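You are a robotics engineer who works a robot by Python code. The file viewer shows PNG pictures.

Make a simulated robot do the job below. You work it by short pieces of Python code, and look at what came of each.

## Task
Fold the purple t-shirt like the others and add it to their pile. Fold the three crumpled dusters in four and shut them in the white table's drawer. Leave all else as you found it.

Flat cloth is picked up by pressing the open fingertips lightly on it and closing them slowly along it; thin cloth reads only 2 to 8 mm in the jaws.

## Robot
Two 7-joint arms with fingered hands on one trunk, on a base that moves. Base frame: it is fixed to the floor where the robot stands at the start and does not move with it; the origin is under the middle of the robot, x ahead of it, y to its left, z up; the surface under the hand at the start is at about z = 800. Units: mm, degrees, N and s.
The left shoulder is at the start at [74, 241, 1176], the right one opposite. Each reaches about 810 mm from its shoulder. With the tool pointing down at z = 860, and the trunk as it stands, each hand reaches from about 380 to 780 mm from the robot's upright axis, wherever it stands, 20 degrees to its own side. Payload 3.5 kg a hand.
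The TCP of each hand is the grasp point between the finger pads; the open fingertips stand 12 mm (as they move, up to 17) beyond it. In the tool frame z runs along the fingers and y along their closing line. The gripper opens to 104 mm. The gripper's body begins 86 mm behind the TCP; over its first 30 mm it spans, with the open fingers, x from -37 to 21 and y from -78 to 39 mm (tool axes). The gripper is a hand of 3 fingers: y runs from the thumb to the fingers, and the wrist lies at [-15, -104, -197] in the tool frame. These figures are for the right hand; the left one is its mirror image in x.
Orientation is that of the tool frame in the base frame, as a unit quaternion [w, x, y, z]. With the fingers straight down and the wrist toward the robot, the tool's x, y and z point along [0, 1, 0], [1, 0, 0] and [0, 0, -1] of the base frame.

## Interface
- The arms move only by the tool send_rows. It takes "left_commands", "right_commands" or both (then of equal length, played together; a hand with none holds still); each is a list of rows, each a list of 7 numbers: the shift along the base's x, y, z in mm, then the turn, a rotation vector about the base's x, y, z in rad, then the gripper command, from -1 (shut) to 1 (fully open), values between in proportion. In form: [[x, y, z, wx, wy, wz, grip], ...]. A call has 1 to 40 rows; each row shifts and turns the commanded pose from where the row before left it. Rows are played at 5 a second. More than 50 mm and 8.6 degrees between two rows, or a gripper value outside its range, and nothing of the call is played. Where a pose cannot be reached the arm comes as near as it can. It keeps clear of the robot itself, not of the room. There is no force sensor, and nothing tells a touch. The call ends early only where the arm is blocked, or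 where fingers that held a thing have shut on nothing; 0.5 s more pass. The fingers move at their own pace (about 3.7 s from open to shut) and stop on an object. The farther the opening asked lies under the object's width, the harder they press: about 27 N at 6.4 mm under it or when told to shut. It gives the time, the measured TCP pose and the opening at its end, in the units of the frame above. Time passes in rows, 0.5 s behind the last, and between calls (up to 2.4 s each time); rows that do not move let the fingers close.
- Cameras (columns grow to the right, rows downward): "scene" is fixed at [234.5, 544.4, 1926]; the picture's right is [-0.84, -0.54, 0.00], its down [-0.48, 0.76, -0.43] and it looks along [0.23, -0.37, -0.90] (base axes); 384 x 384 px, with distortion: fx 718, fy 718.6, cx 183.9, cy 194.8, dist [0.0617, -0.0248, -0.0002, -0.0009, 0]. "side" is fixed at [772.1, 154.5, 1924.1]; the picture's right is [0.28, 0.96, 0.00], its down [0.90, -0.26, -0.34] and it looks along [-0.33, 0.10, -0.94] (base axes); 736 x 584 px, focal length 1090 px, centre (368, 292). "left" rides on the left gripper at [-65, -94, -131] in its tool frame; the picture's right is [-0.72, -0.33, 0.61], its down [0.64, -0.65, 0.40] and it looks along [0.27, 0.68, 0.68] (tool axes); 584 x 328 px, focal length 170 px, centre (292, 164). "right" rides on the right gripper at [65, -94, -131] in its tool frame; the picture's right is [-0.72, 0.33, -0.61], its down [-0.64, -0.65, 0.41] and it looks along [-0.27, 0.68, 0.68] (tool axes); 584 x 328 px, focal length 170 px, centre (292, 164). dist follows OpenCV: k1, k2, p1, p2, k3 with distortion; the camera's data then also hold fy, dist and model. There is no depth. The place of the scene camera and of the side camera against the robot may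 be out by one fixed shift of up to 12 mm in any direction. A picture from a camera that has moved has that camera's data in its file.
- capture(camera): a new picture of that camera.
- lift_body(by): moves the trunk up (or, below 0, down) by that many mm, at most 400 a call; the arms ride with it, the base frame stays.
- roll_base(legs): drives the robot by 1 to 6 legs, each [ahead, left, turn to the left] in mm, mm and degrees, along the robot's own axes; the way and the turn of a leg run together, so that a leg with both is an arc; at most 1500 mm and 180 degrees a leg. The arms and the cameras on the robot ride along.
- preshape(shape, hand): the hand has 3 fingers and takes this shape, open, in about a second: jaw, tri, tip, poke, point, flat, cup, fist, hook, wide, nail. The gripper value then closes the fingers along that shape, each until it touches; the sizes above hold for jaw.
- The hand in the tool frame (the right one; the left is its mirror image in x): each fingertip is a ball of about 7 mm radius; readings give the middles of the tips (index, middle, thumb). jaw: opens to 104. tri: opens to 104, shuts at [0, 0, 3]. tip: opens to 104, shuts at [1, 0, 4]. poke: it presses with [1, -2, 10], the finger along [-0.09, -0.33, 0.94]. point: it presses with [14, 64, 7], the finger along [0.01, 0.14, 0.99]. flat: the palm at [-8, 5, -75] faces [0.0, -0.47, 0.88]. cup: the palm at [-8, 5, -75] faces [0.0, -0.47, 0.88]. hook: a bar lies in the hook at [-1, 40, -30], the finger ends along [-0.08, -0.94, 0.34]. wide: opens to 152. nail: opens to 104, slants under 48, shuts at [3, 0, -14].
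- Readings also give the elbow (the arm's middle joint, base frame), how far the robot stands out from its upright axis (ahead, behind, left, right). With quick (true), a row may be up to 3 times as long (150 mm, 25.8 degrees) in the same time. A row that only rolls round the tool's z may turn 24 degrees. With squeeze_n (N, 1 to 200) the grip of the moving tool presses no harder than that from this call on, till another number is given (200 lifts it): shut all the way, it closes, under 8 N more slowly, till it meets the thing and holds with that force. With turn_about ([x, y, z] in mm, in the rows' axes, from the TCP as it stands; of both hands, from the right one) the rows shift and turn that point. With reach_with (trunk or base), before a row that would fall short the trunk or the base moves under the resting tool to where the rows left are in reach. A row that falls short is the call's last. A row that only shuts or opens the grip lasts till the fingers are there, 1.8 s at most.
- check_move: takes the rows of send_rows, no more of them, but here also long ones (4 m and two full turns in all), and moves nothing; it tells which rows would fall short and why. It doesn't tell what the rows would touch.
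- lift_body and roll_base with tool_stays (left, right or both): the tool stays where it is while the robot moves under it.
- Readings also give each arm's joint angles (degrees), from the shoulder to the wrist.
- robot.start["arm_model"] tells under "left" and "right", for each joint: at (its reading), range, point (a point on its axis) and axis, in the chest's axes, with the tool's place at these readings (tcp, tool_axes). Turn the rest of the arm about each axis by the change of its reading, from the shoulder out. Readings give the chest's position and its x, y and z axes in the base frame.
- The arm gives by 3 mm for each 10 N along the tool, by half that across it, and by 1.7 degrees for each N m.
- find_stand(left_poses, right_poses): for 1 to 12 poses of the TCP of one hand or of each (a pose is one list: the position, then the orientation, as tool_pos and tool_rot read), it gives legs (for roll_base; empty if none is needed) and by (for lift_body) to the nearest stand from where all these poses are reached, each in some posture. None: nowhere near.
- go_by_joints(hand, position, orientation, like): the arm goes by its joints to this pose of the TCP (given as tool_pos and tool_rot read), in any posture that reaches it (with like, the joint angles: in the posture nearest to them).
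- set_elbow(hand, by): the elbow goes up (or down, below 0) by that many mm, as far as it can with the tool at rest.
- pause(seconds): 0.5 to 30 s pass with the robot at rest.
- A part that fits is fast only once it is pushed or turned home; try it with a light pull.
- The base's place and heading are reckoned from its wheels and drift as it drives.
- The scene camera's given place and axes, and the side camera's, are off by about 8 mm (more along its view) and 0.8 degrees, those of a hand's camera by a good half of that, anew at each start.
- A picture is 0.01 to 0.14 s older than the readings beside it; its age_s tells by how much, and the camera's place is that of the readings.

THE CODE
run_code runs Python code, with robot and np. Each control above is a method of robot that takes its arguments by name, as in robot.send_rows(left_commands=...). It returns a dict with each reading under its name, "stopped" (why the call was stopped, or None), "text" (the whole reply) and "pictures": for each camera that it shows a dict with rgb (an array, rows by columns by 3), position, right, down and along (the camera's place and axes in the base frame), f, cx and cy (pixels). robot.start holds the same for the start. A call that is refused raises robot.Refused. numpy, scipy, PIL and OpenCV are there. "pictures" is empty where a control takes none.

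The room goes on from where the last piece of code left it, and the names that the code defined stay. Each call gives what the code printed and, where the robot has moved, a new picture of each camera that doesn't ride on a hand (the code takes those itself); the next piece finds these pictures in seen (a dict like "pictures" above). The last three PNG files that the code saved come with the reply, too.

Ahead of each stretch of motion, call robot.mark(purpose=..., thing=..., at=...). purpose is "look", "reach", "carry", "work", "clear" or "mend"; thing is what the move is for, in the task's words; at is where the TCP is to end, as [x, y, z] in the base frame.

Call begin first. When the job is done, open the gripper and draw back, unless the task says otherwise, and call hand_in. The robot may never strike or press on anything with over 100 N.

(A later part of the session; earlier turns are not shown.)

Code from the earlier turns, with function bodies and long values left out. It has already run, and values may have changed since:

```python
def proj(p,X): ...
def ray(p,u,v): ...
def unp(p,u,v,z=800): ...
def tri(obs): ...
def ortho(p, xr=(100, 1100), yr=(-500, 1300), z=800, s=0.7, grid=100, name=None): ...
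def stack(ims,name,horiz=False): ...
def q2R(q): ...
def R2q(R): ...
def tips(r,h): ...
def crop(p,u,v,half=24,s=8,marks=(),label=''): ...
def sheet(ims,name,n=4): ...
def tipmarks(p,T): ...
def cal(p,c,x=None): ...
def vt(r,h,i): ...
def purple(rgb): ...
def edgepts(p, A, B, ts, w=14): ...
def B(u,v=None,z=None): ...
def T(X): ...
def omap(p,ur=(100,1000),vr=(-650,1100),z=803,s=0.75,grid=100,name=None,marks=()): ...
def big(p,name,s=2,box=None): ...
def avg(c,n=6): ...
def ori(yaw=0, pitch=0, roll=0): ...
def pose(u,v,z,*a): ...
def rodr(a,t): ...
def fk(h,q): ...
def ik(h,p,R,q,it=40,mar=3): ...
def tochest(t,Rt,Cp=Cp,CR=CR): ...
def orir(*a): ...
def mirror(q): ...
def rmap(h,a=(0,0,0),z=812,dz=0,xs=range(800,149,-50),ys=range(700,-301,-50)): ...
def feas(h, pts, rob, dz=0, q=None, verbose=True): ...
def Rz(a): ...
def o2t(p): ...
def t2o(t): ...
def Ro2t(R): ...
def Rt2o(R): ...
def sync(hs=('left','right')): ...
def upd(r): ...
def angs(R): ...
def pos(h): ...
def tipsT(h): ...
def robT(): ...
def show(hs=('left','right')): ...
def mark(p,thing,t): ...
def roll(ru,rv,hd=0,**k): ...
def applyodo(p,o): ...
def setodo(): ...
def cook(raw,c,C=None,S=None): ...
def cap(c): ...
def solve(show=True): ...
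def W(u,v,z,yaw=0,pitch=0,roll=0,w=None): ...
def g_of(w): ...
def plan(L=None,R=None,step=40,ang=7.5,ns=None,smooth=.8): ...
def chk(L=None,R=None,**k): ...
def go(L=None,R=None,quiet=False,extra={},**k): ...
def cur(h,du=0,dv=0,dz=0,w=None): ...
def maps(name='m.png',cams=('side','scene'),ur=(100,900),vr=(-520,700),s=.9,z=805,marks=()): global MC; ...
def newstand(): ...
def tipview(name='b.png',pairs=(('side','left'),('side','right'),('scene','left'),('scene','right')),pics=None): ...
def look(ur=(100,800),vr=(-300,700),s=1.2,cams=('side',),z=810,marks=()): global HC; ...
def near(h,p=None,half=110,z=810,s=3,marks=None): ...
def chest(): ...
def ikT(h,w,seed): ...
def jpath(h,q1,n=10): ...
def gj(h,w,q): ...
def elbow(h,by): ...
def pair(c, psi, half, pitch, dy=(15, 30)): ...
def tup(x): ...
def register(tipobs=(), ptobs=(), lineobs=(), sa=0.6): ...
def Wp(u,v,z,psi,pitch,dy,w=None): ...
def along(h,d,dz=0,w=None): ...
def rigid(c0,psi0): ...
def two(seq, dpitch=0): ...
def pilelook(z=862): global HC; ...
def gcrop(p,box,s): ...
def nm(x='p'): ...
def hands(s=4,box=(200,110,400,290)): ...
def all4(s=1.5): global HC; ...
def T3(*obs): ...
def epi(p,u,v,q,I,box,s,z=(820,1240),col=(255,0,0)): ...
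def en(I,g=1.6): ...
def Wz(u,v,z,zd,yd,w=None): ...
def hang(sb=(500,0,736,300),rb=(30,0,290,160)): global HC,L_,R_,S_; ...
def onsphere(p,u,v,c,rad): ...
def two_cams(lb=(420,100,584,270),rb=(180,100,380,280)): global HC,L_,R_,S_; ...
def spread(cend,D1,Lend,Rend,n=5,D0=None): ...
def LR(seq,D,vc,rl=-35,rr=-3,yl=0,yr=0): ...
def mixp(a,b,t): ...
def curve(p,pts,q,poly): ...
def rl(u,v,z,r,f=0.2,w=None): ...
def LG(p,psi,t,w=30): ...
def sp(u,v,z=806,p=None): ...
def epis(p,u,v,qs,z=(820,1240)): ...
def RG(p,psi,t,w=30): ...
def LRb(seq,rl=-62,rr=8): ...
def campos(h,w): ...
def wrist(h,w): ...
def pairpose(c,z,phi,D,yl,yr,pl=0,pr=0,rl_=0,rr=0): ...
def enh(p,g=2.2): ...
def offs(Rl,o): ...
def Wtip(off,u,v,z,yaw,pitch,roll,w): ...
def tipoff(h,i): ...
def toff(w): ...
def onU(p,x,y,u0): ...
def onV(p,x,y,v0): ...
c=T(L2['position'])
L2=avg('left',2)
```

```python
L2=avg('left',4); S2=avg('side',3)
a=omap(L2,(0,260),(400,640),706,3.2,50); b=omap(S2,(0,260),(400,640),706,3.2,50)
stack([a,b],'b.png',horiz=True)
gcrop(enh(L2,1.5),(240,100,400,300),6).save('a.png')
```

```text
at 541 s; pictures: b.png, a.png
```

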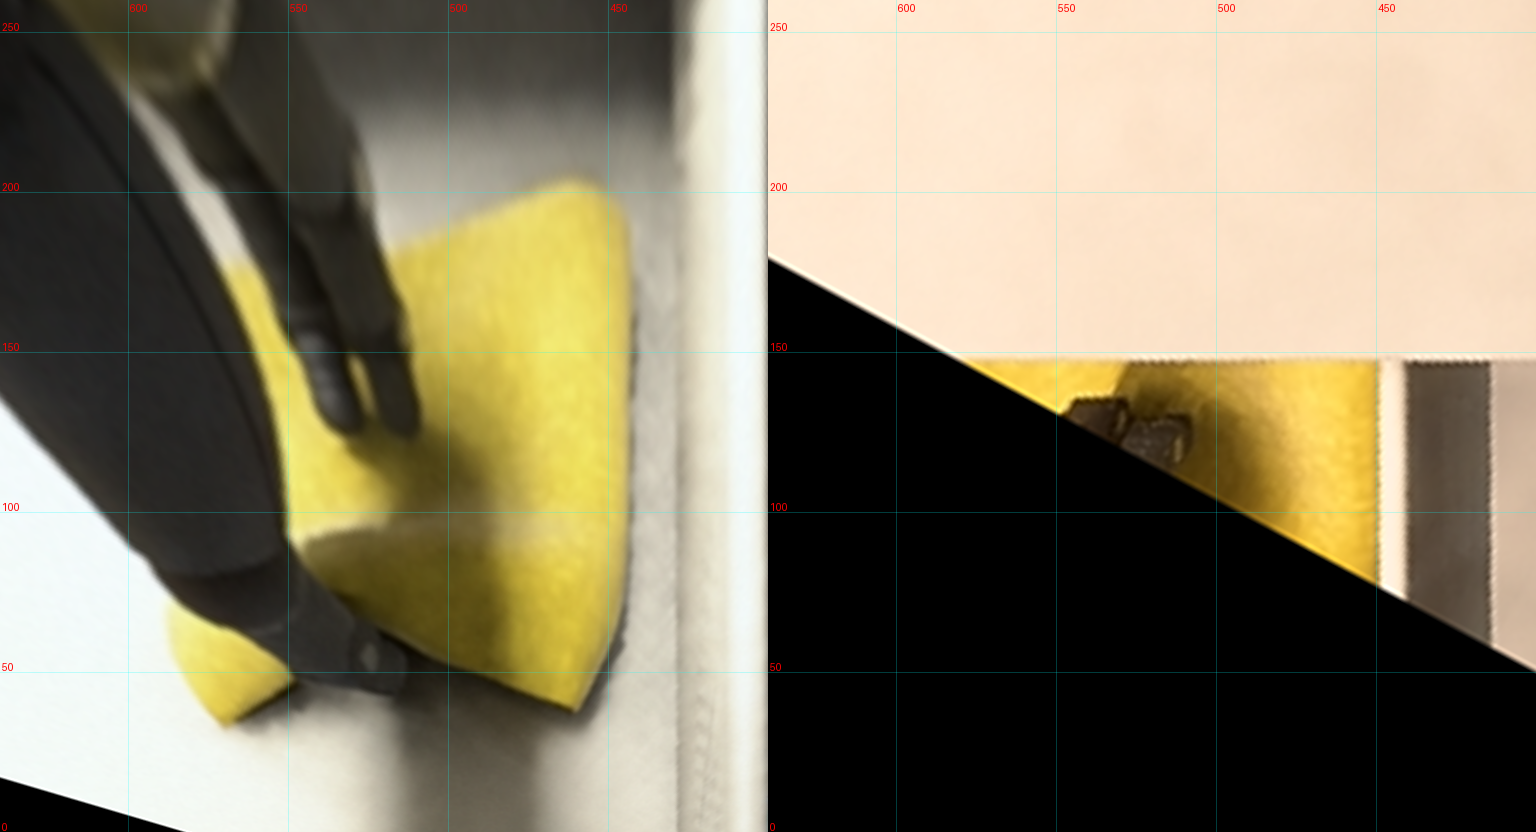

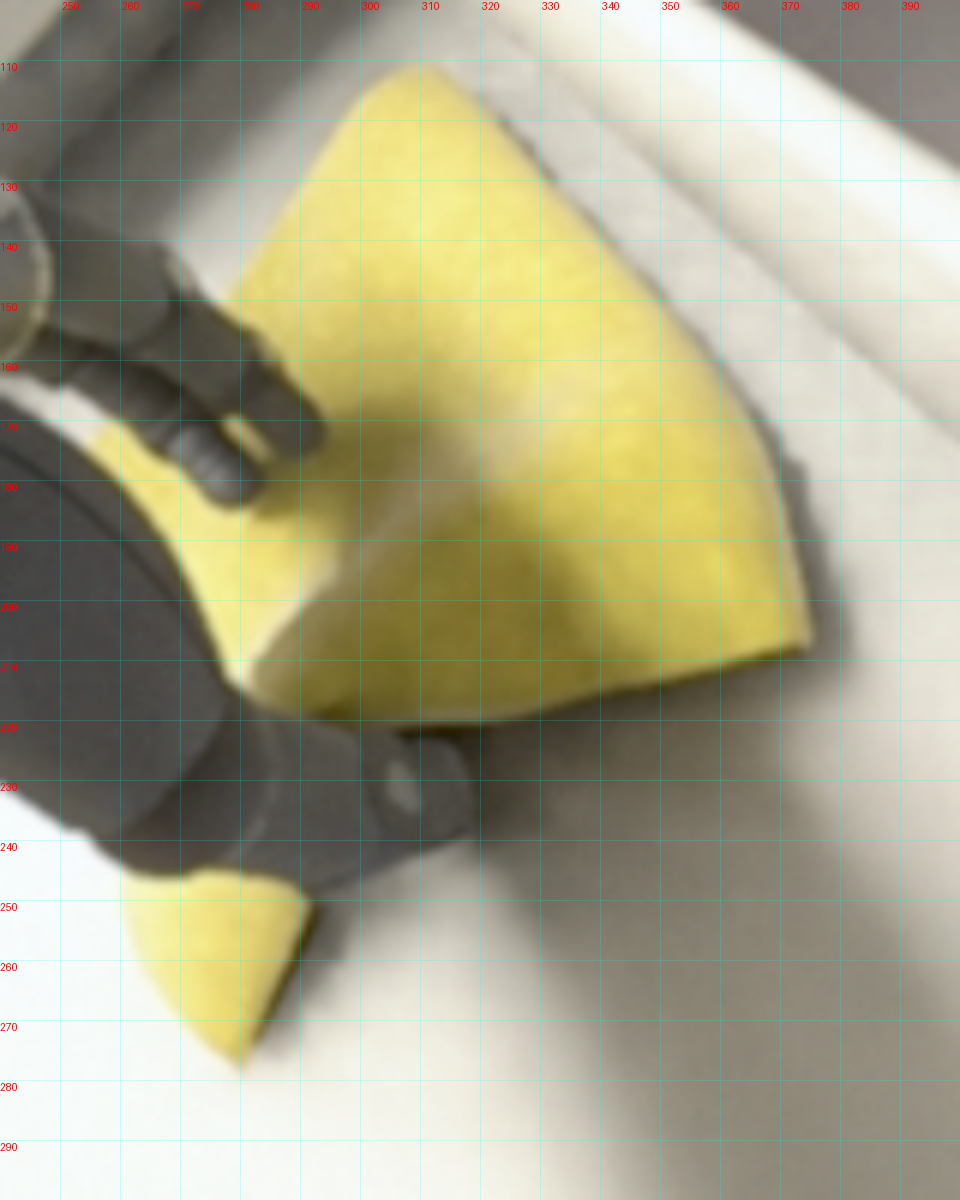

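```python
mark('work','yellow duster: smooth the hump',(96,522,712))
go([W(90,519,728,0,0.5,0,w=62),W(108,523,730,0,0.5,0,w=62),W(108,523,712,0,0.5,0,w=62),W(95,523,712,0,0.5,0,w=88)],None,ns=[2,2,3,6],smooth=0)
print(tipsT('left'))
L2=avg('left',2)
gcrop(L2,(200,100,440,328),4).save('a.png')
```

```text
t 543.7 stopped None rob [-113.1  118.5   20.9] chest z 1178.2
  left [ 94.8 523.2 712.4] [-0.1  0.5  0.1] w 86.7 err [-0.2  0.2  0.4] tipz [708.5 709.6 708.7] q [ 18  76 -63 121   2 -31  65]
[[146.8722366  516.78610435 708.54268643]
 [145.29683565 534.08726224 709.56153262]
 [ 43.37869296 523.18481668 708.7498235 ]]
at 544 s; pictures: scene, side, a.png
```

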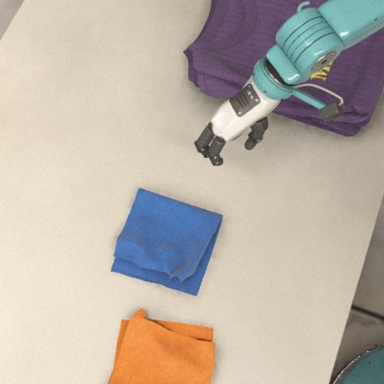

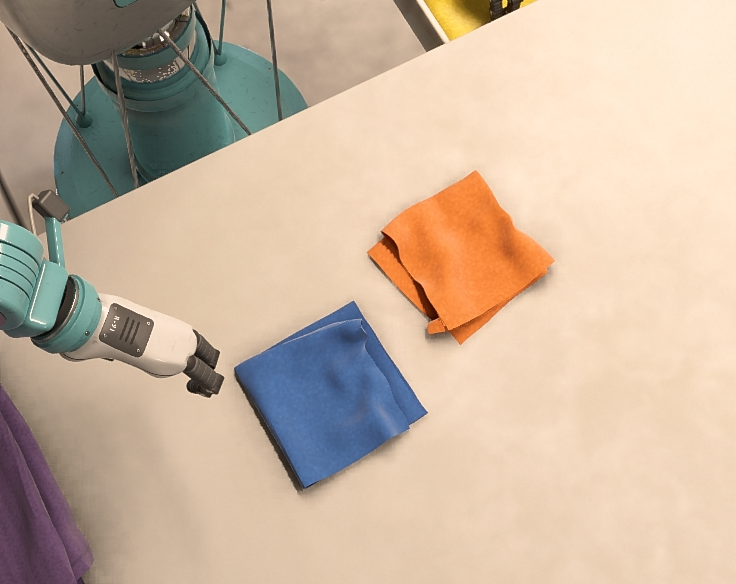

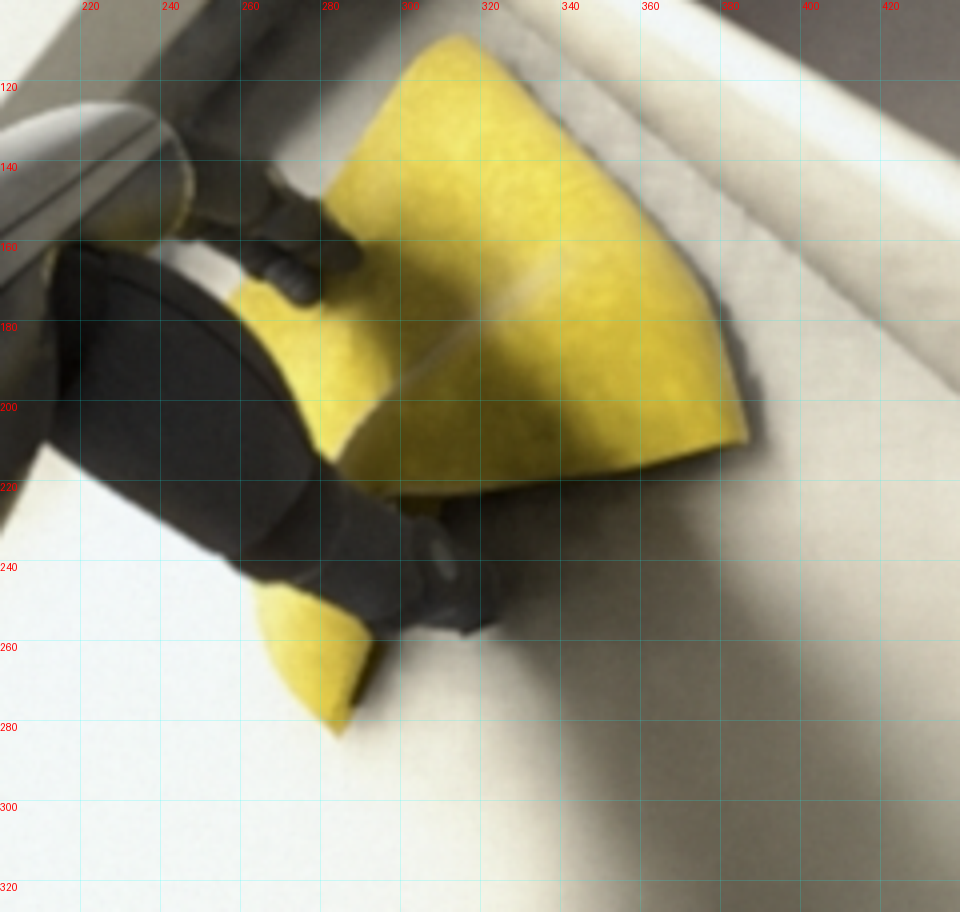

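```python
L1=avg('left',4)
mark('clear','yellow duster',(95,540,790))
go([W(95,530,745,0,0.5,0,w=70),W(100,550,790,0,2,0,w=60)],None,ns=[3,3])
L2=avg('left',4)
stack([gcrop(enh(L1,1.6),(250,95,400,300),5),gcrop(enh(L2,1.6),(280,130,430,328),5)],'a.png',horiz=True)
a=omap(L2,(0,260),(400,640),706,3.2,50); a.save('b.png')
```

```text
t 545.4 stopped None rob [-113.1  118.5   20.9] chest z 1178.2
  left [100.3 549.8 791.1] [-0.1  2.   0.1] w 59.5 err [ 0.3 -0.2  1.1] tipz [788.4 788.5 786.5] q [ 23  89 -60 130  14 -29  62]
at 545 s; pictures: scene, side, a.png, b.png
```

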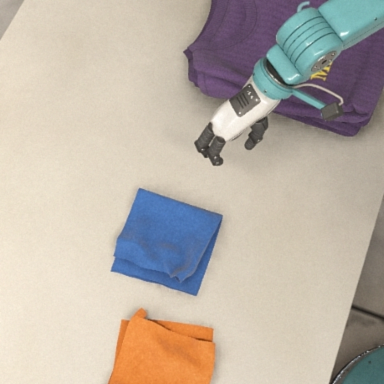

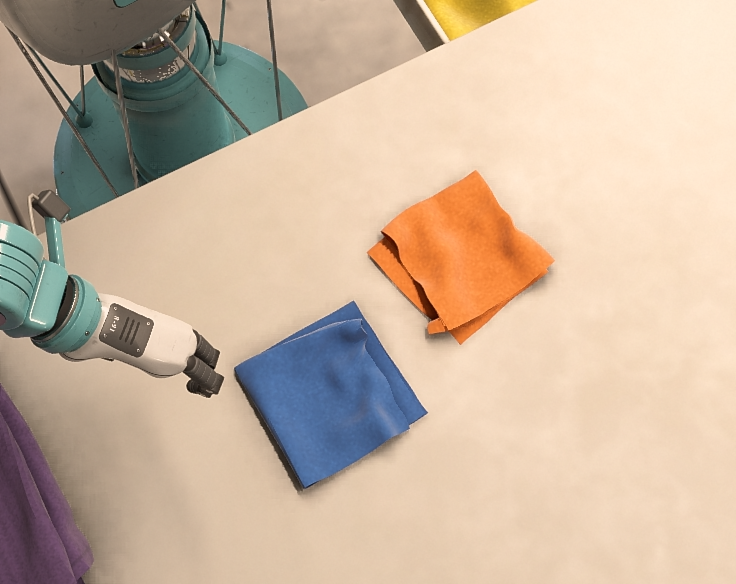

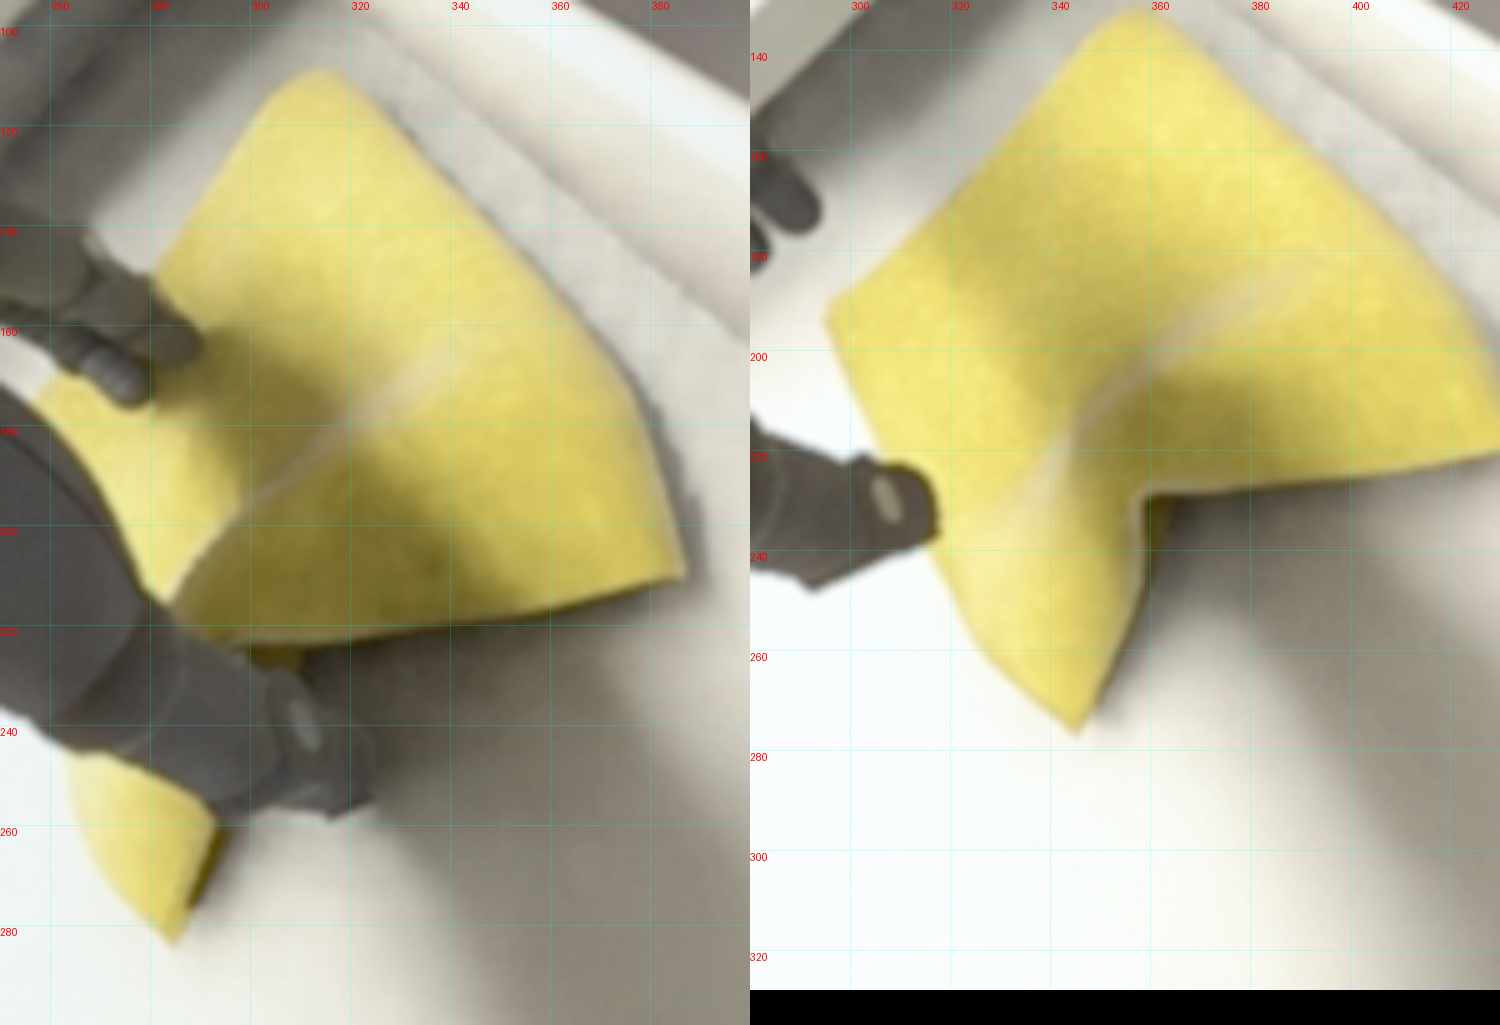

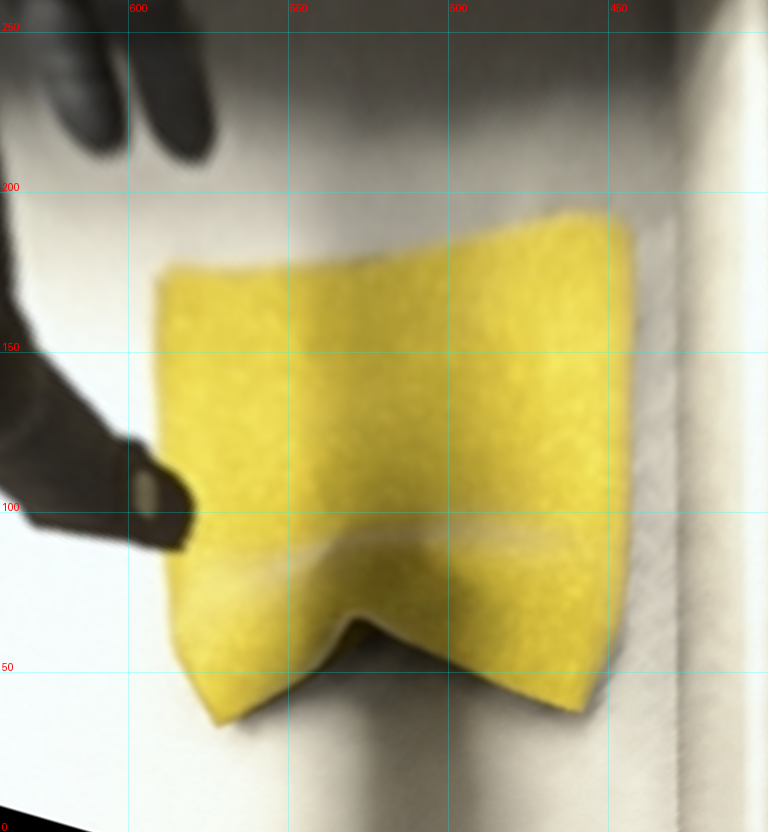

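```python
curve(L2,[(359,229),(370,228),(390,226),(410,223.5),(429,220)],L1,[(290,222),(298,223.5),(315,223),(335,220.5),(355,218),(370,214),(387,210)])
print(T3((L2,345,277),(L1,285,284)))
print('crest');curve(L2,[(340,224),(346,213),(360,201),(375,193)],L1,[(283,216),(290,204),(300,195),(315,182),(330,172),(342,163)])
print(T3((L2,358,131),(L1,314,108)))
```

```text
(359, 229) [ 61.3 523.8 726.4] 0.4 298.0 223.5
(370, 228) [ 46.4 508.1 758. ] 0.0 294.7 222.9
(390, 226) [ 53.1 497.2 704.1] 0.0 337.8 220.2
(410, 223.5) [ 45.6 479.4 702.1] 0.0 360.2 216.6
(429, 220) [ 38.9 463.5 706.3] 0.0 380.6 211.5
[(345, 277), (285, 284)] [ 34. 575. 701.] [0. 0.] dist to left TCP 115.0
[ 33.83913078 574.57200669 700.75110433]
crest
(340, 224) [ 81.7 541.9 718.1] 1.3 283.0 216.0
(346, 213) [ 86.4 528.  720.9] 0.1 289.5 204.8
(360, 201) [ 89.  505.6 719.6] 0.1 305.7 190.1
(375, 193) [ 83.1 485.6 727.6] 0.0 319.7 178.9
[(358, 131), (314, 108)] [177. 446. 720.] [0.1 0.1] dist to left TCP 148.0
[177.4805767  446.03597428 719.96727222]
at 545 s; pictures: none, as the robot has not moved
```

```python
Lw=[W(75,530,765,-50,1,0,w=64),W(57,519,735,-86,0.5,0,w=66),W(57,519,710,-86,0.5,0,w=66)]
sp=[W(54,519,709.5,-86,0.5,0,w=102)]
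chk(Lw+sp+[W(54,519,760,-86,0.5,0,w=102),W(130,500,850,-40,0,0,w=80),W(425,285,840,0,0,0,w=60)],None)
print(wrist('left',Lw[2]),campos('left',Lw[2]),campos('left',Lw[0]))
```

```text
33 rows: every row is in reach
[ 64.58914345 625.50399776 906.08493915] [-14.47826606 609.37367085 840.17471758] [-36.67530452 561.96739661 894.33952186]
at 545 s; pictures: scene, side
```

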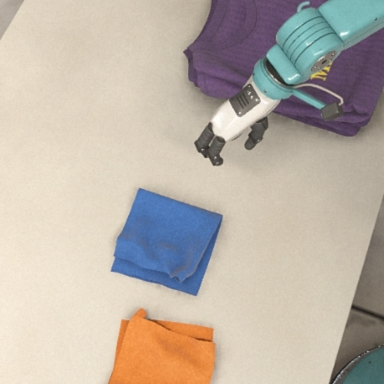

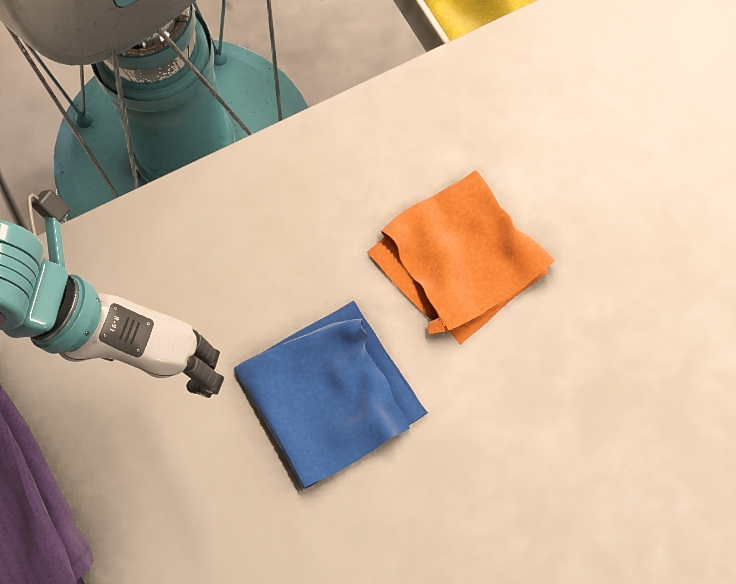

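```python
mark('work','yellow duster: smooth the near edge',(54,519,710))
go(Lw,None,ns=[7,5,4])
print(tipsT('left'))
L1=avg('left',2)
go(sp,None,ns=[9],smooth=0)
print(tipsT('left'))
L2=avg('left',2)
stack([gcrop(L1,(160,100,420,328),3),gcrop(L2,(160,100,420,328),3)],'a.png',horiz=True)
a=omap(L2,(0,260),(400,640),706,3.2,50); a.save('b.png')
```

```text
t 549.1 stopped None rob [-113.1  118.5   20.9] chest z 1178.3
  left [ 57.5 519.  711.5] [-86.1   0.4   0.1] w 66.6 err [0.5 0.  1.5] tipz [707.8 707.4 708.4] q [ 32  70 -62 100 106 -57 -99]
[[ 55.0312941  478.25706266 707.84621694]
 [ 71.64660378 480.08072961 707.36070377]
 [ 55.19712989 560.1606941  708.44426127]]
t 554.8 stopped None rob [-113.1  118.5   20.9] chest z 1178.2
  left [ 54.3 518.8 709.9] [-86.1   0.6   0.1] w 100.8 err [ 0.3 -0.2  0.4] tipz [707.9 705.9 707.8] q [  32   70  -62  100  106  -56 -100]
[[ 52.20791668 461.83575799 707.87853089]
 [ 68.74417357 461.9325484  705.93100951]
 [ 50.29613103 577.37586564 707.78579536]]
at 555 s; pictures: scene, side, a.png, b.png
```

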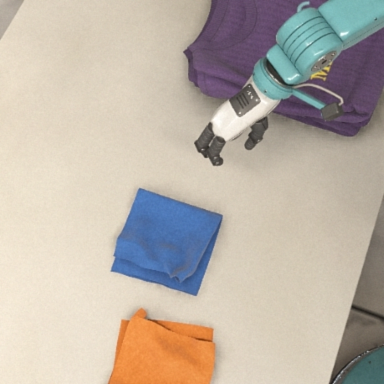

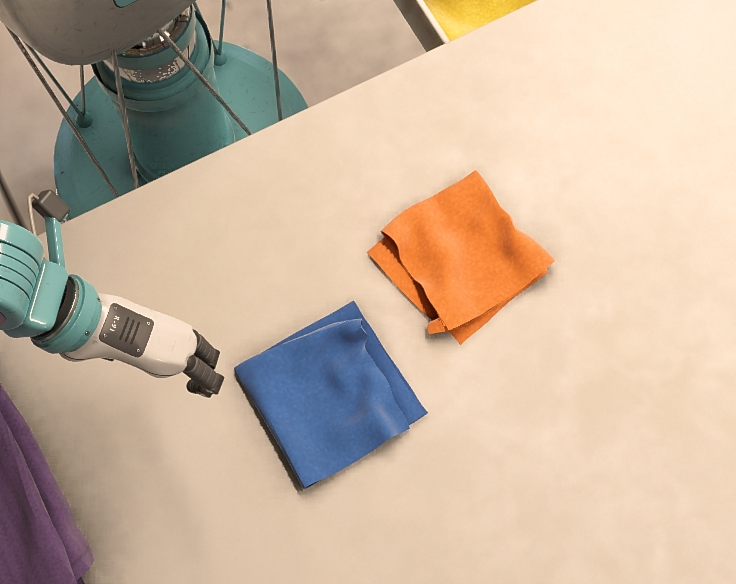

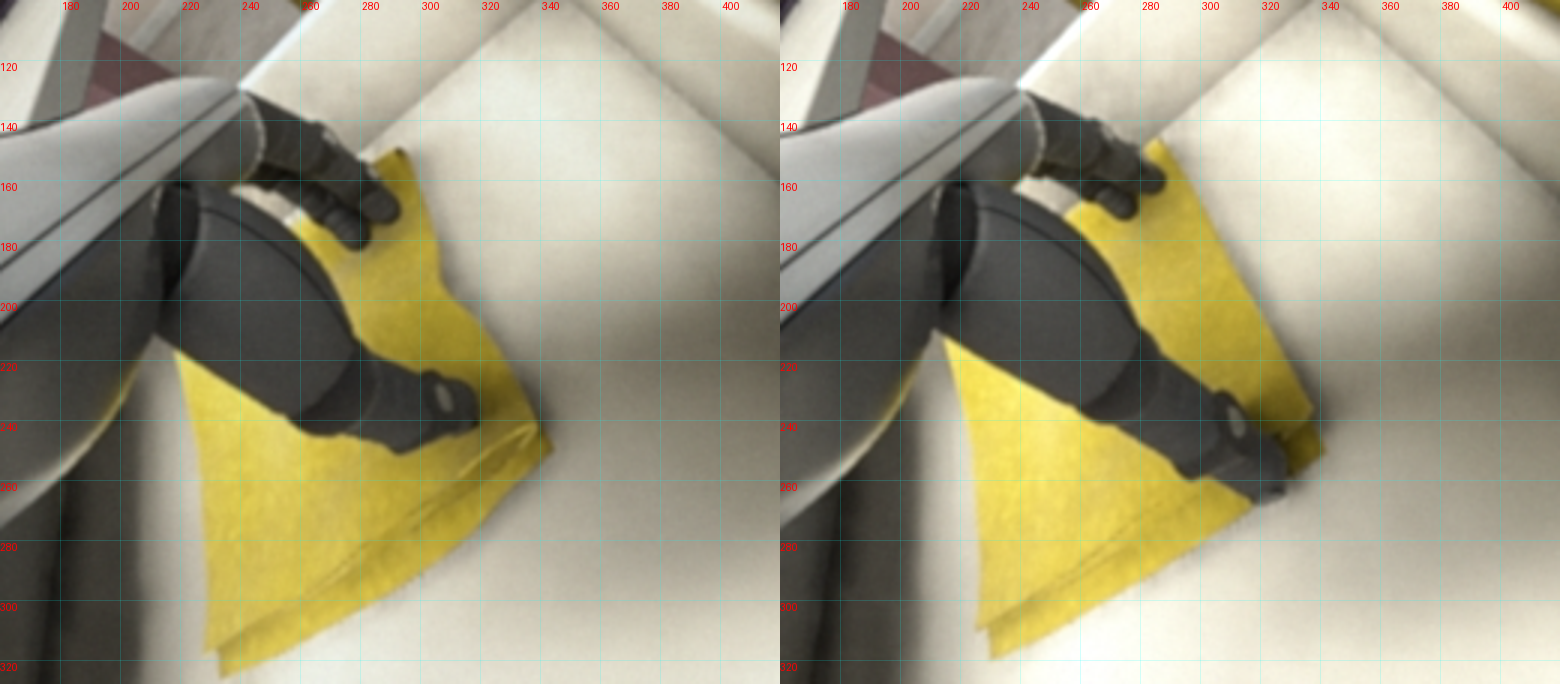

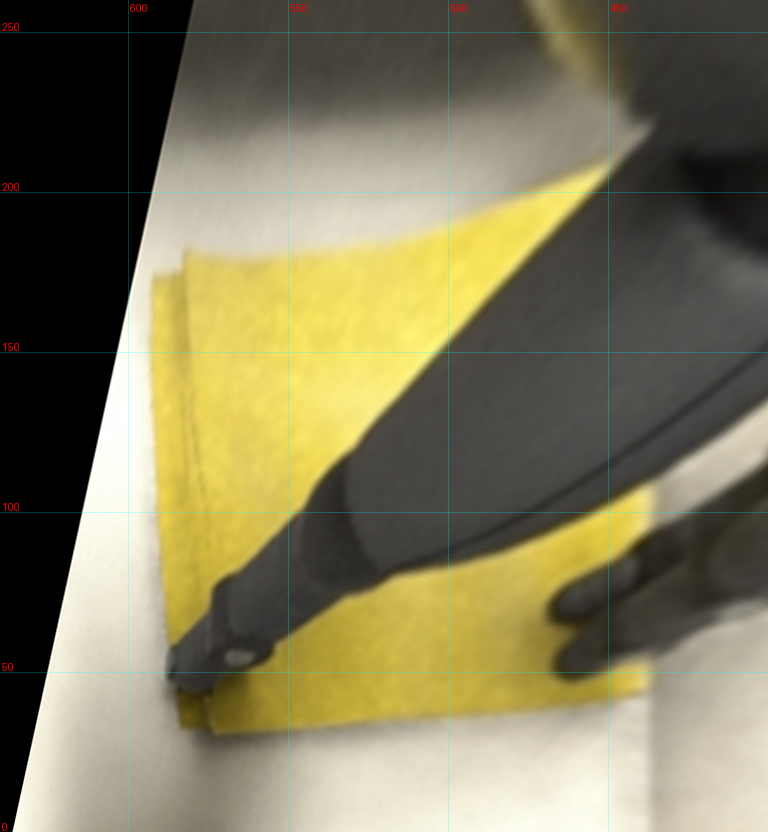

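```python
mark('reach','orange duster',(433,294,813))
Lw=[W(54,519,750,-84,0.5,0,w=96),W(100,510,835,-55,0,0,w=80),W(260,420,865,-15,0,0,w=62),W(433,294.5,845,8.5,0.3,0,w=60)]
dn=[W(433,294.5,812.8,8.5,0.3,0,w=60)]
sl=[W(390,400,812.8,6,0.3,0,w=60),W(320,600,812.8,2,0.3,0,w=60),W(280,700,812.8,0,0.3,0,w=60),W(222,708,813,0,0.3,0,w=60)]
if chk(Lw+dn+sl,None):
    go(Lw,None,ns=[3,5,6,6])
    L2=avg('left',3);S2=avg('side',3);C2=avg('scene',2)
    a=omap(L2,(320,560),(170,410),808,3.2,50); b=omap(S2,(320,560),(170,410),808,3.2,50)
    stack([a,b],'b.png',horiz=True)
```

```text
33 rows: every row is in reach
t 559.2 stopped None rob [-113.1  118.5   20.9] chest z 1178.5
  left [433.5 294.1 846.1] [8.5 0.3 0.2] w 60.8 err [ 0.5 -0.4  1.1] tipz [842.2 842.2 842.9] q [ 61   4 -63  80  20 -77  49]
at 559 s; pictures: scene, side, b.png
```

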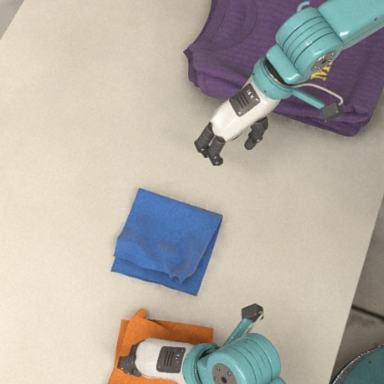

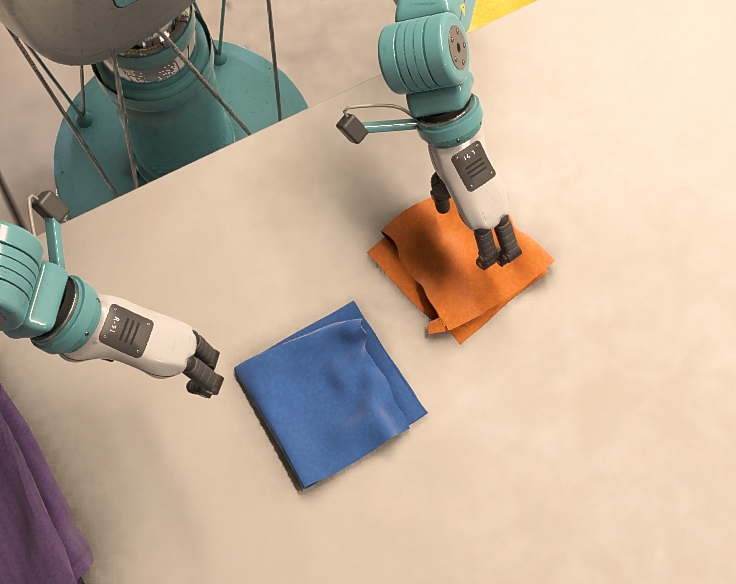

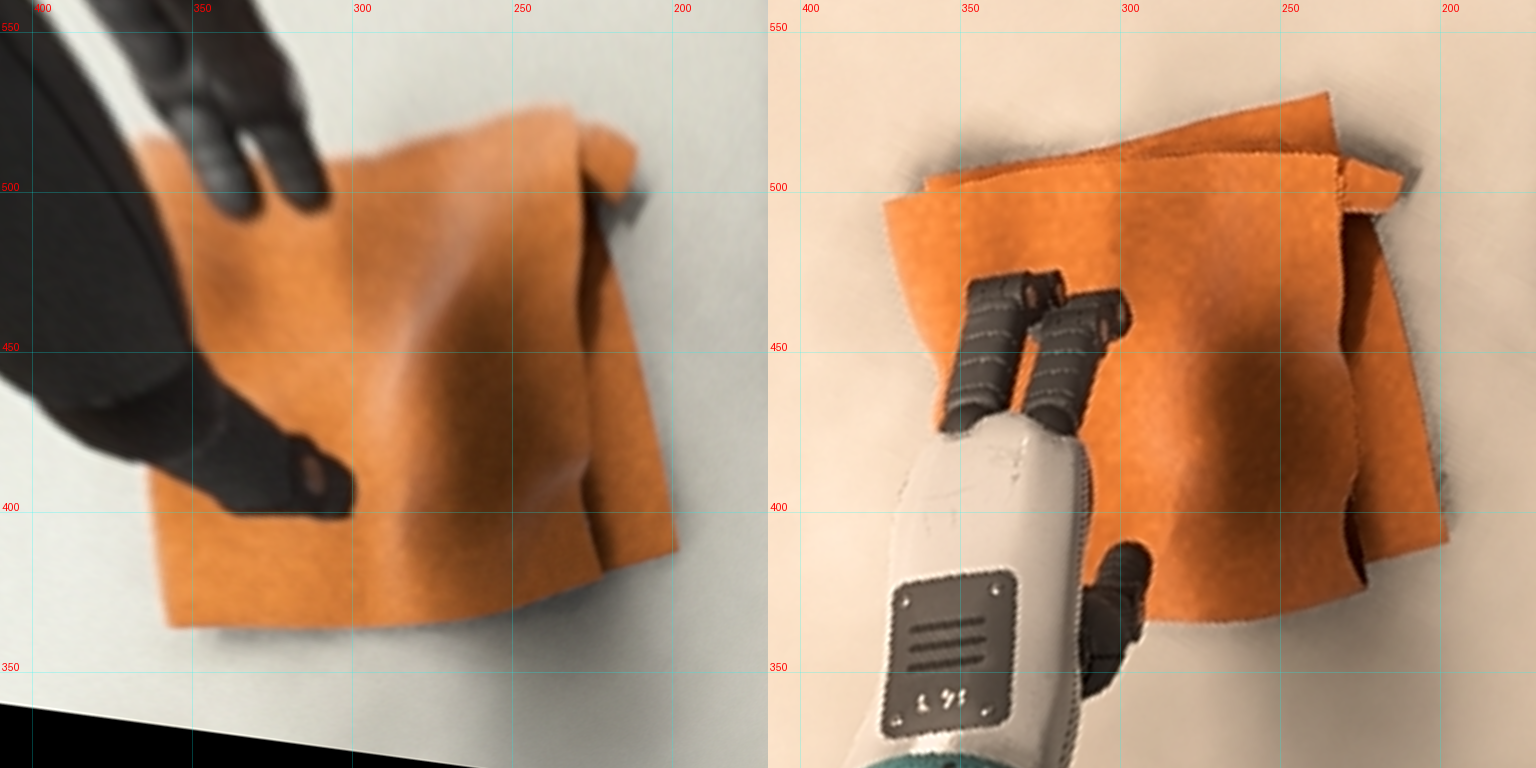

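```python
go([W(431,302,825,8.5,0.3,0,w=60),W(431,302,812.6,8.5,0.3,0,w=60)],None,ns=[2,3])
mark('carry','orange duster: slide it to the table edge over the drawer',(222,715,813))
go([W(385,400,812.6,6,0.3,0,w=60)],None,ns=[9])
L2=avg('left',2);S2=avg('side',2)
a=omap(L2,(275,515),(270,510),808,3.2,50); b=omap(S2,(275,515),(270,510),808,3.2,50)
stack([a,b],'b.png',horiz=True)
```

```text
t 560.4 stopped None rob [-113.1  118.5   20.9] chest z 1178.6
  left [432.1 301.7 814.4] [8.3 0.5 0.1] w 60.8 err [ 1.1 -0.2  1.8] tipz [810.6 810.8 811.1] q [ 59   5 -64  77  18 -72  49]
t 562.7 stopped None rob [-113.1  118.5   20.9] chest z 1178.1
  left [386.2 398.9 814.4] [ 6.1  0.4 -0.1] w 60.5 err [ 1.2 -1.   1.8] tipz [810.6 810.3 811.1] q [ 55  24 -60  93  26 -70  43]
at 563 s; pictures: scene, side, b.png
```

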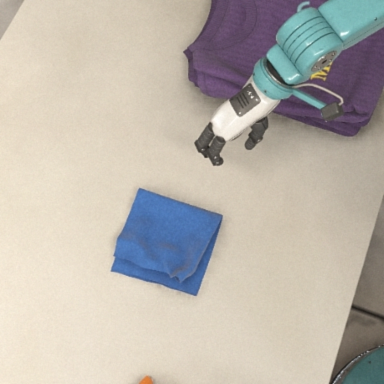

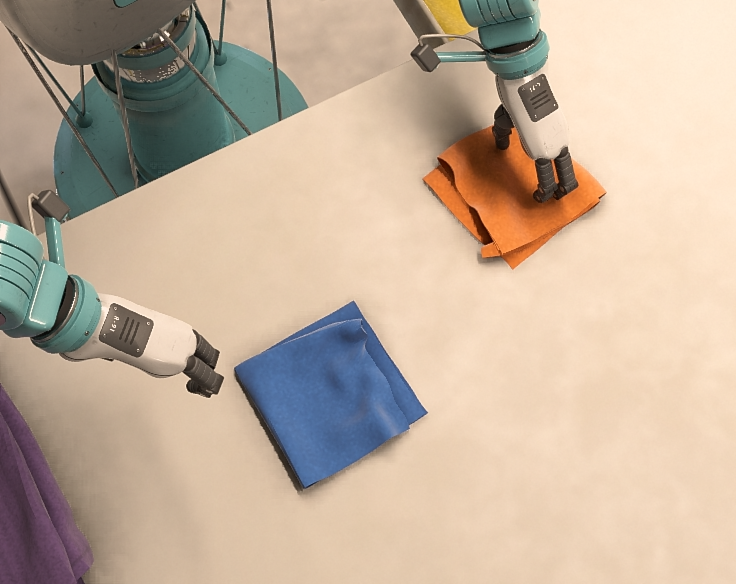

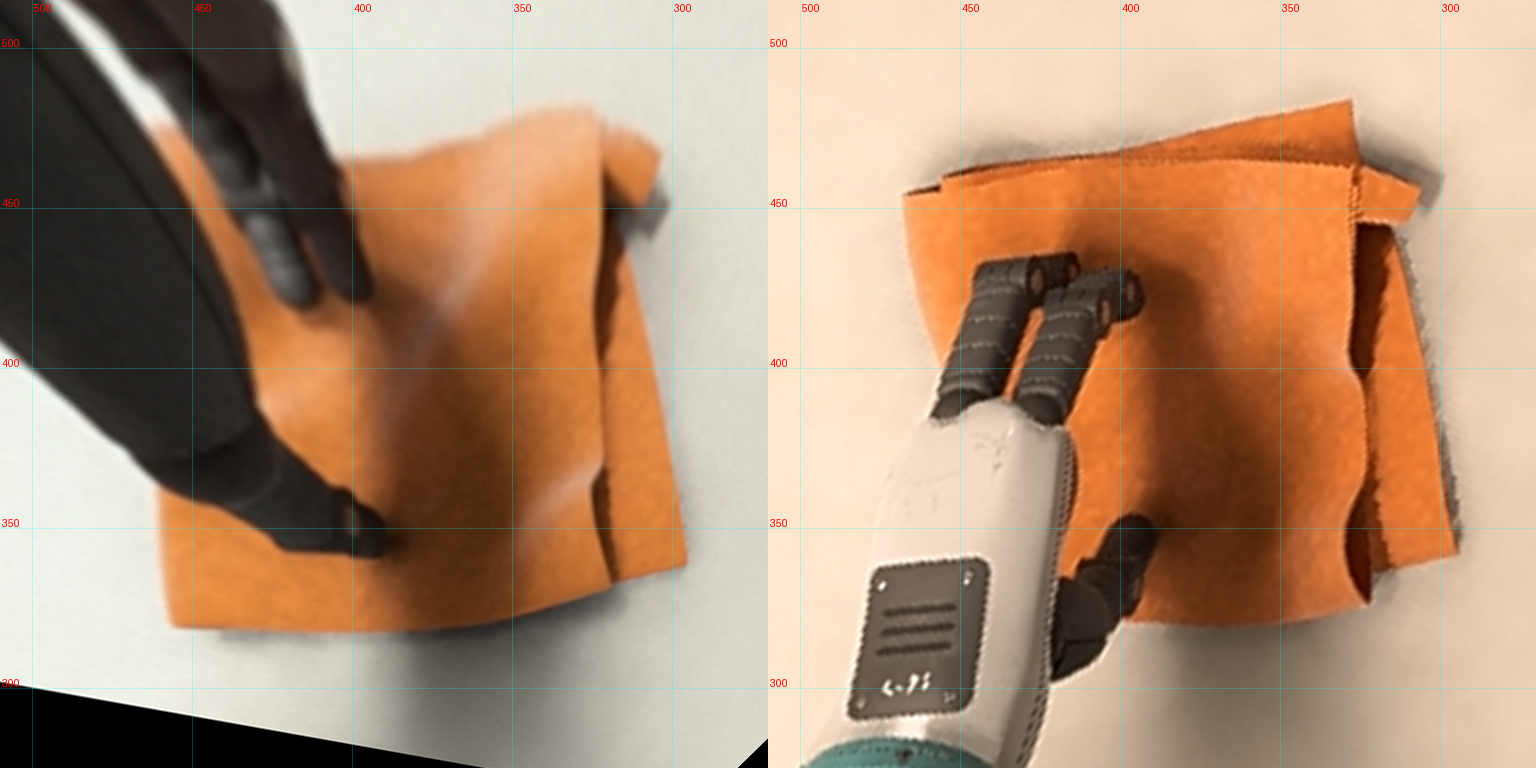

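```python
sl=[W(320,590,812.6,4.5,0.3,0,w=60),W(275,700,812.6,4,0.3,0,w=60),W(224,713,812.8,4,0.3,0,w=60)]
go(sl,None,ns=[13,9,6])
print(tipsT('left'))
L_=avg('left',3); gcrop(L_,(200,100,440,328),4).save('a.png')
```

```text
t 569.0 stopped None rob [-113.1  118.5   20.9] chest z 1178.9
  left [226.2 712.9 813.8] [ 3.8  0.7 -0. ] w 59.8 err [ 2.2 -0.1  1. ] tipz [810.2 811.1 810. ] q [ 43  69 -49  86  77 -40  -6]
[[263.5329845  709.07827912 810.17515672]
 [261.427772   726.97832255 811.05636369]
 [186.89255386 710.08914619 809.99477131]]
at 569 s; pictures: scene, side, a.png
```

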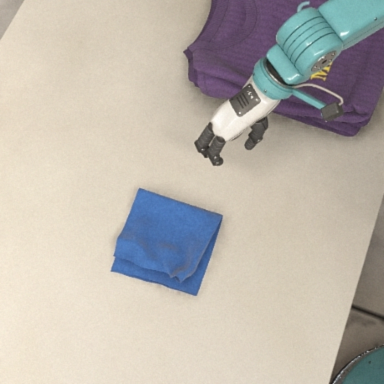

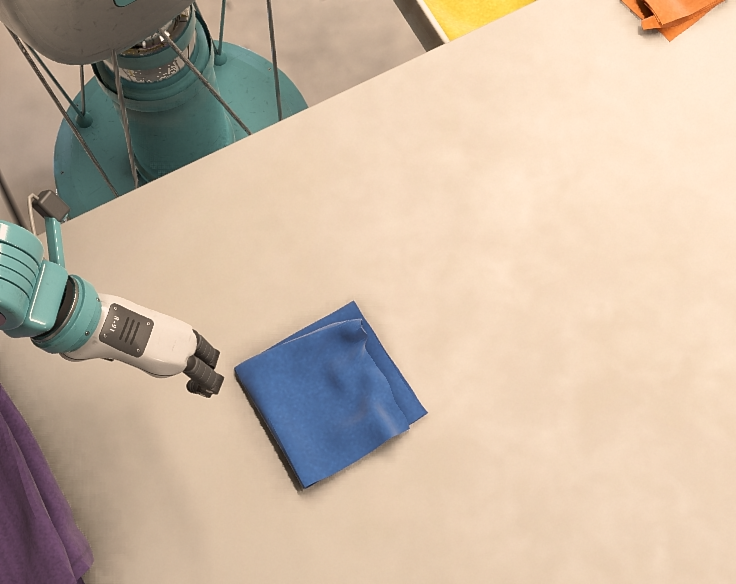

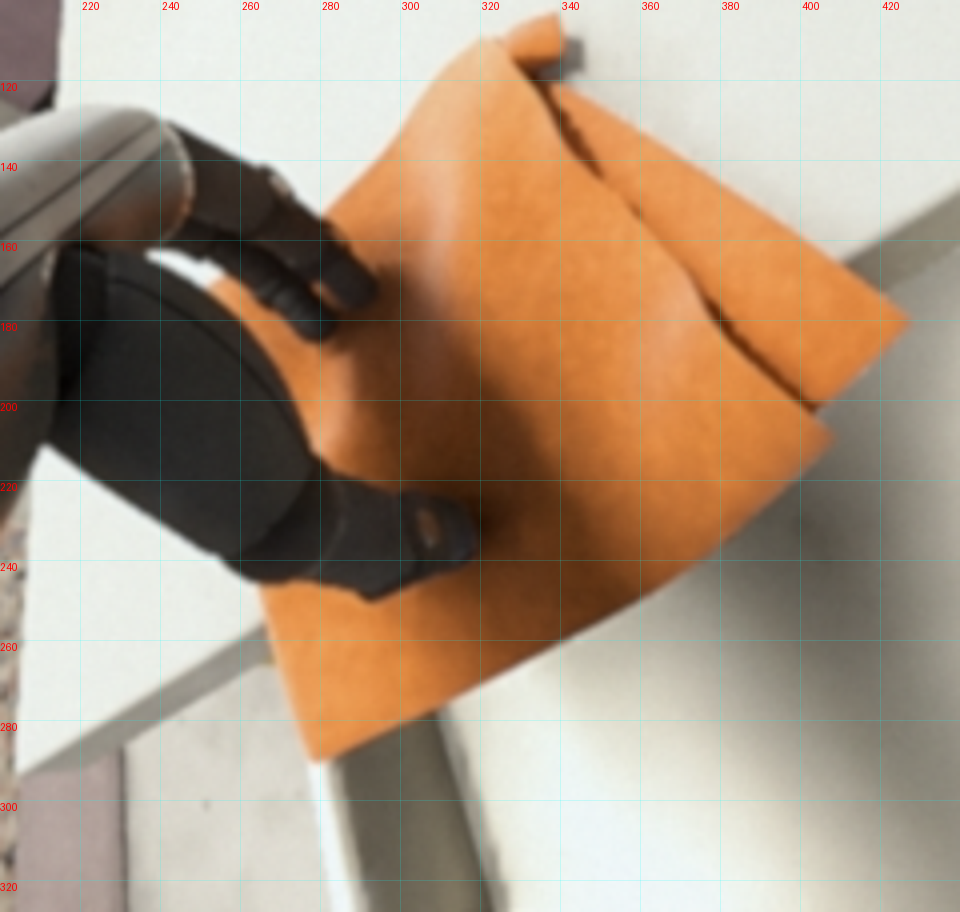

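```python
mark('reach','orange duster: overhanging edge',(178,705,802))
Lw=[W(220,712,832,3,4,0,w=58),W(165,708,834,0,26,0,w=54),W(135,705,808,0,50,0,w=50)]
rest=[W(195,705,800,0,50,0,w=50),W(140,705,795,0,40,0,w=0),W(100,705,750,0,20,0,w=0),W(88,705,714,0,3,0,w=0)]
if chk(Lw+rest,None):
    go(Lw,None,ns=[2,4,4])
    L2=avg('left',3)
    gcrop(L2,(220,120,420,300),5).save('a.png')
    print(tipsT('left'))
```

```text
18 rows: every row is in reach
t 571.8 stopped None rob [-113.1  118.5   20.9] chest z 1178.1
  left [136.7 705.1 808.7] [-0.1 50.3  0.2] w 49.9 err [1.7 0.2 0.7] tipz [831.  830.7 781.2] q [ -13   36   22   81  142  -46 -108]
[[159.66021298 698.73572022 831.03867221]
 [160.36109976 716.03626976 830.66484944]
 [117.82979374 705.46280343 781.1857648 ]]
at 572 s; pictures: scene, side, a.png
```

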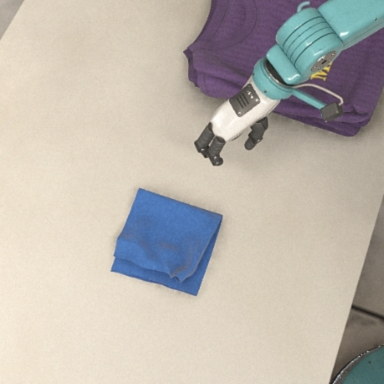

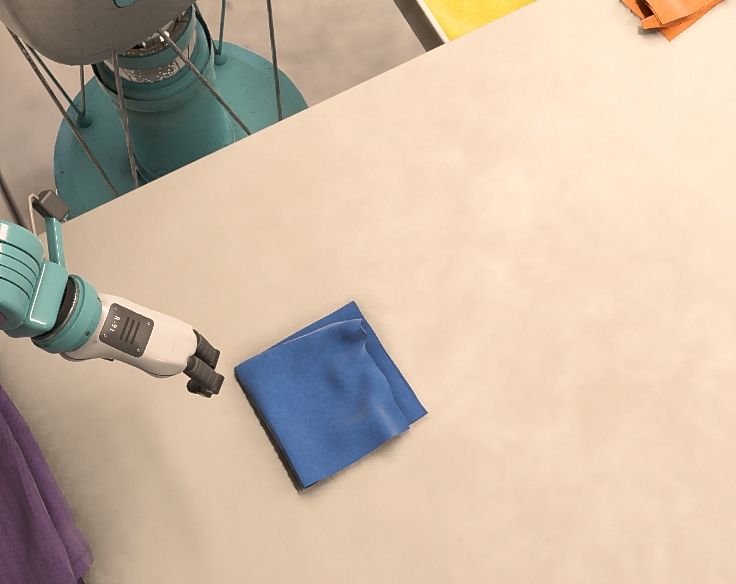

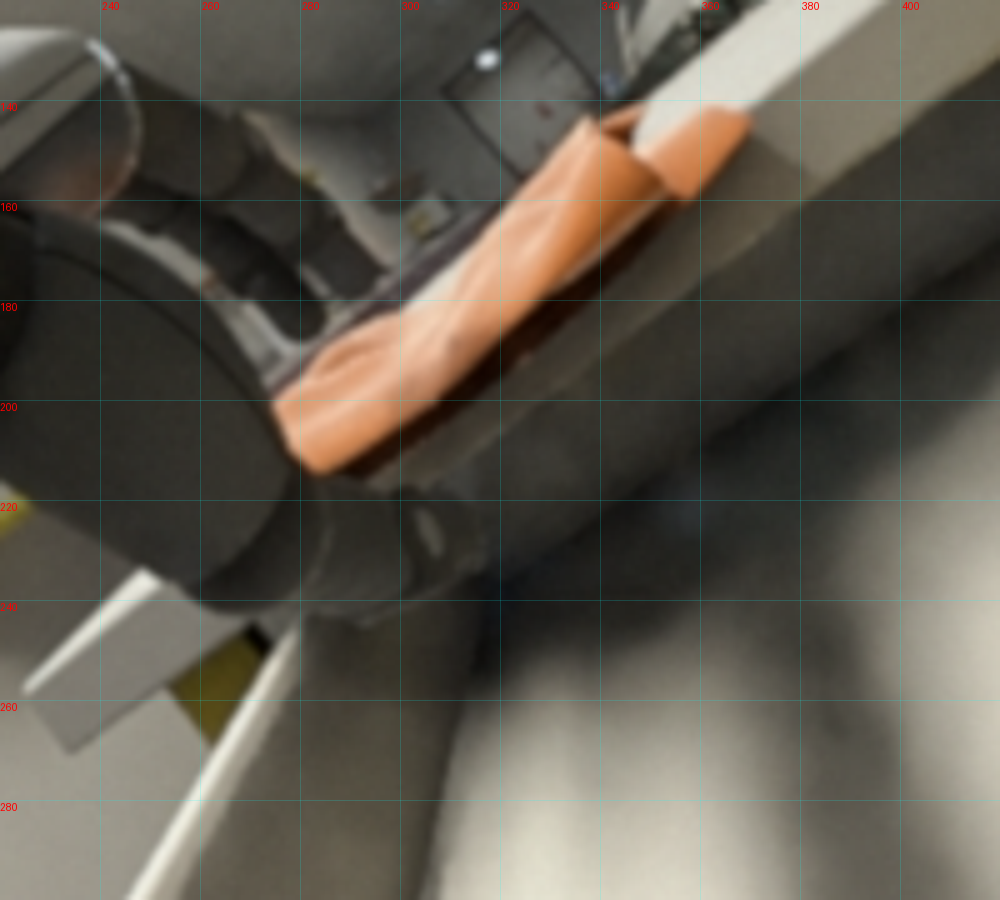

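```python
L2=avg('left',6)
poly=[(408,209),(395,222),(380,237),(360,249),(320,270),(278,291)]
curve(L2,[(350,160),(340,170),(328,180),(315,191),(305,200),(287,213)],L_,poly)
print(T3((L2,370,144),(L_,427.5,180)))
print(T3((L2,358,160),(L_,404,203)))
for q in [(340,177),(325,190),(310,202),(293,215)]: print(q,[np.round(onU(L2,*q,u0)).tolist() for u0 in (160,170,180)])
gcrop(enh(L2,2.2),(270,130,390,230),9).save('a.png')
```

```text
(350, 160) [167.9 637.3 800. ] 0.1 403.5 213.5
(340, 170) [163.9 652.9 798.7] 0.0 388.3 228.7
(328, 180) [161.  670.3 798.7] 0.1 370.3 242.8
(315, 191) [160.3 690.  798.1] 0.3 350.3 254.1
(305, 200) [160.3 706.9 797.2] 0.0 333.8 262.8
(287, 213) [160.  736.  798.5] 0.1 307.0 276.5
[(370, 144), (427.5, 180)] [181. 609. 799.] [0.1 0.1] dist to left TCP 106.0
[180.63099268 608.87801774 798.62345098]
[(358, 160), (404, 203)] [176. 631. 793.] [0.6 0.6] dist to left TCP 85.0
[176.01131648 631.38891049 793.37950299]
(340, 177) [[160.0, 658.0, 793.0], [170.0, 659.0, 792.0], [180.0, 660.0, 790.0]]
(325, 190) [[160.0, 680.0, 792.0], [170.0, 683.0, 791.0], [180.0, 685.0, 789.0]]
(310, 202) [[160.0, 704.0, 792.0], [170.0, 707.0, 790.0], [180.0, 711.0, 789.0]]
(293, 215) [[160.0, 731.0, 792.0], [170.0, 736.0, 791.0], [180.0, 741.0, 789.0]]
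at 572 s; pictures: a.png
```

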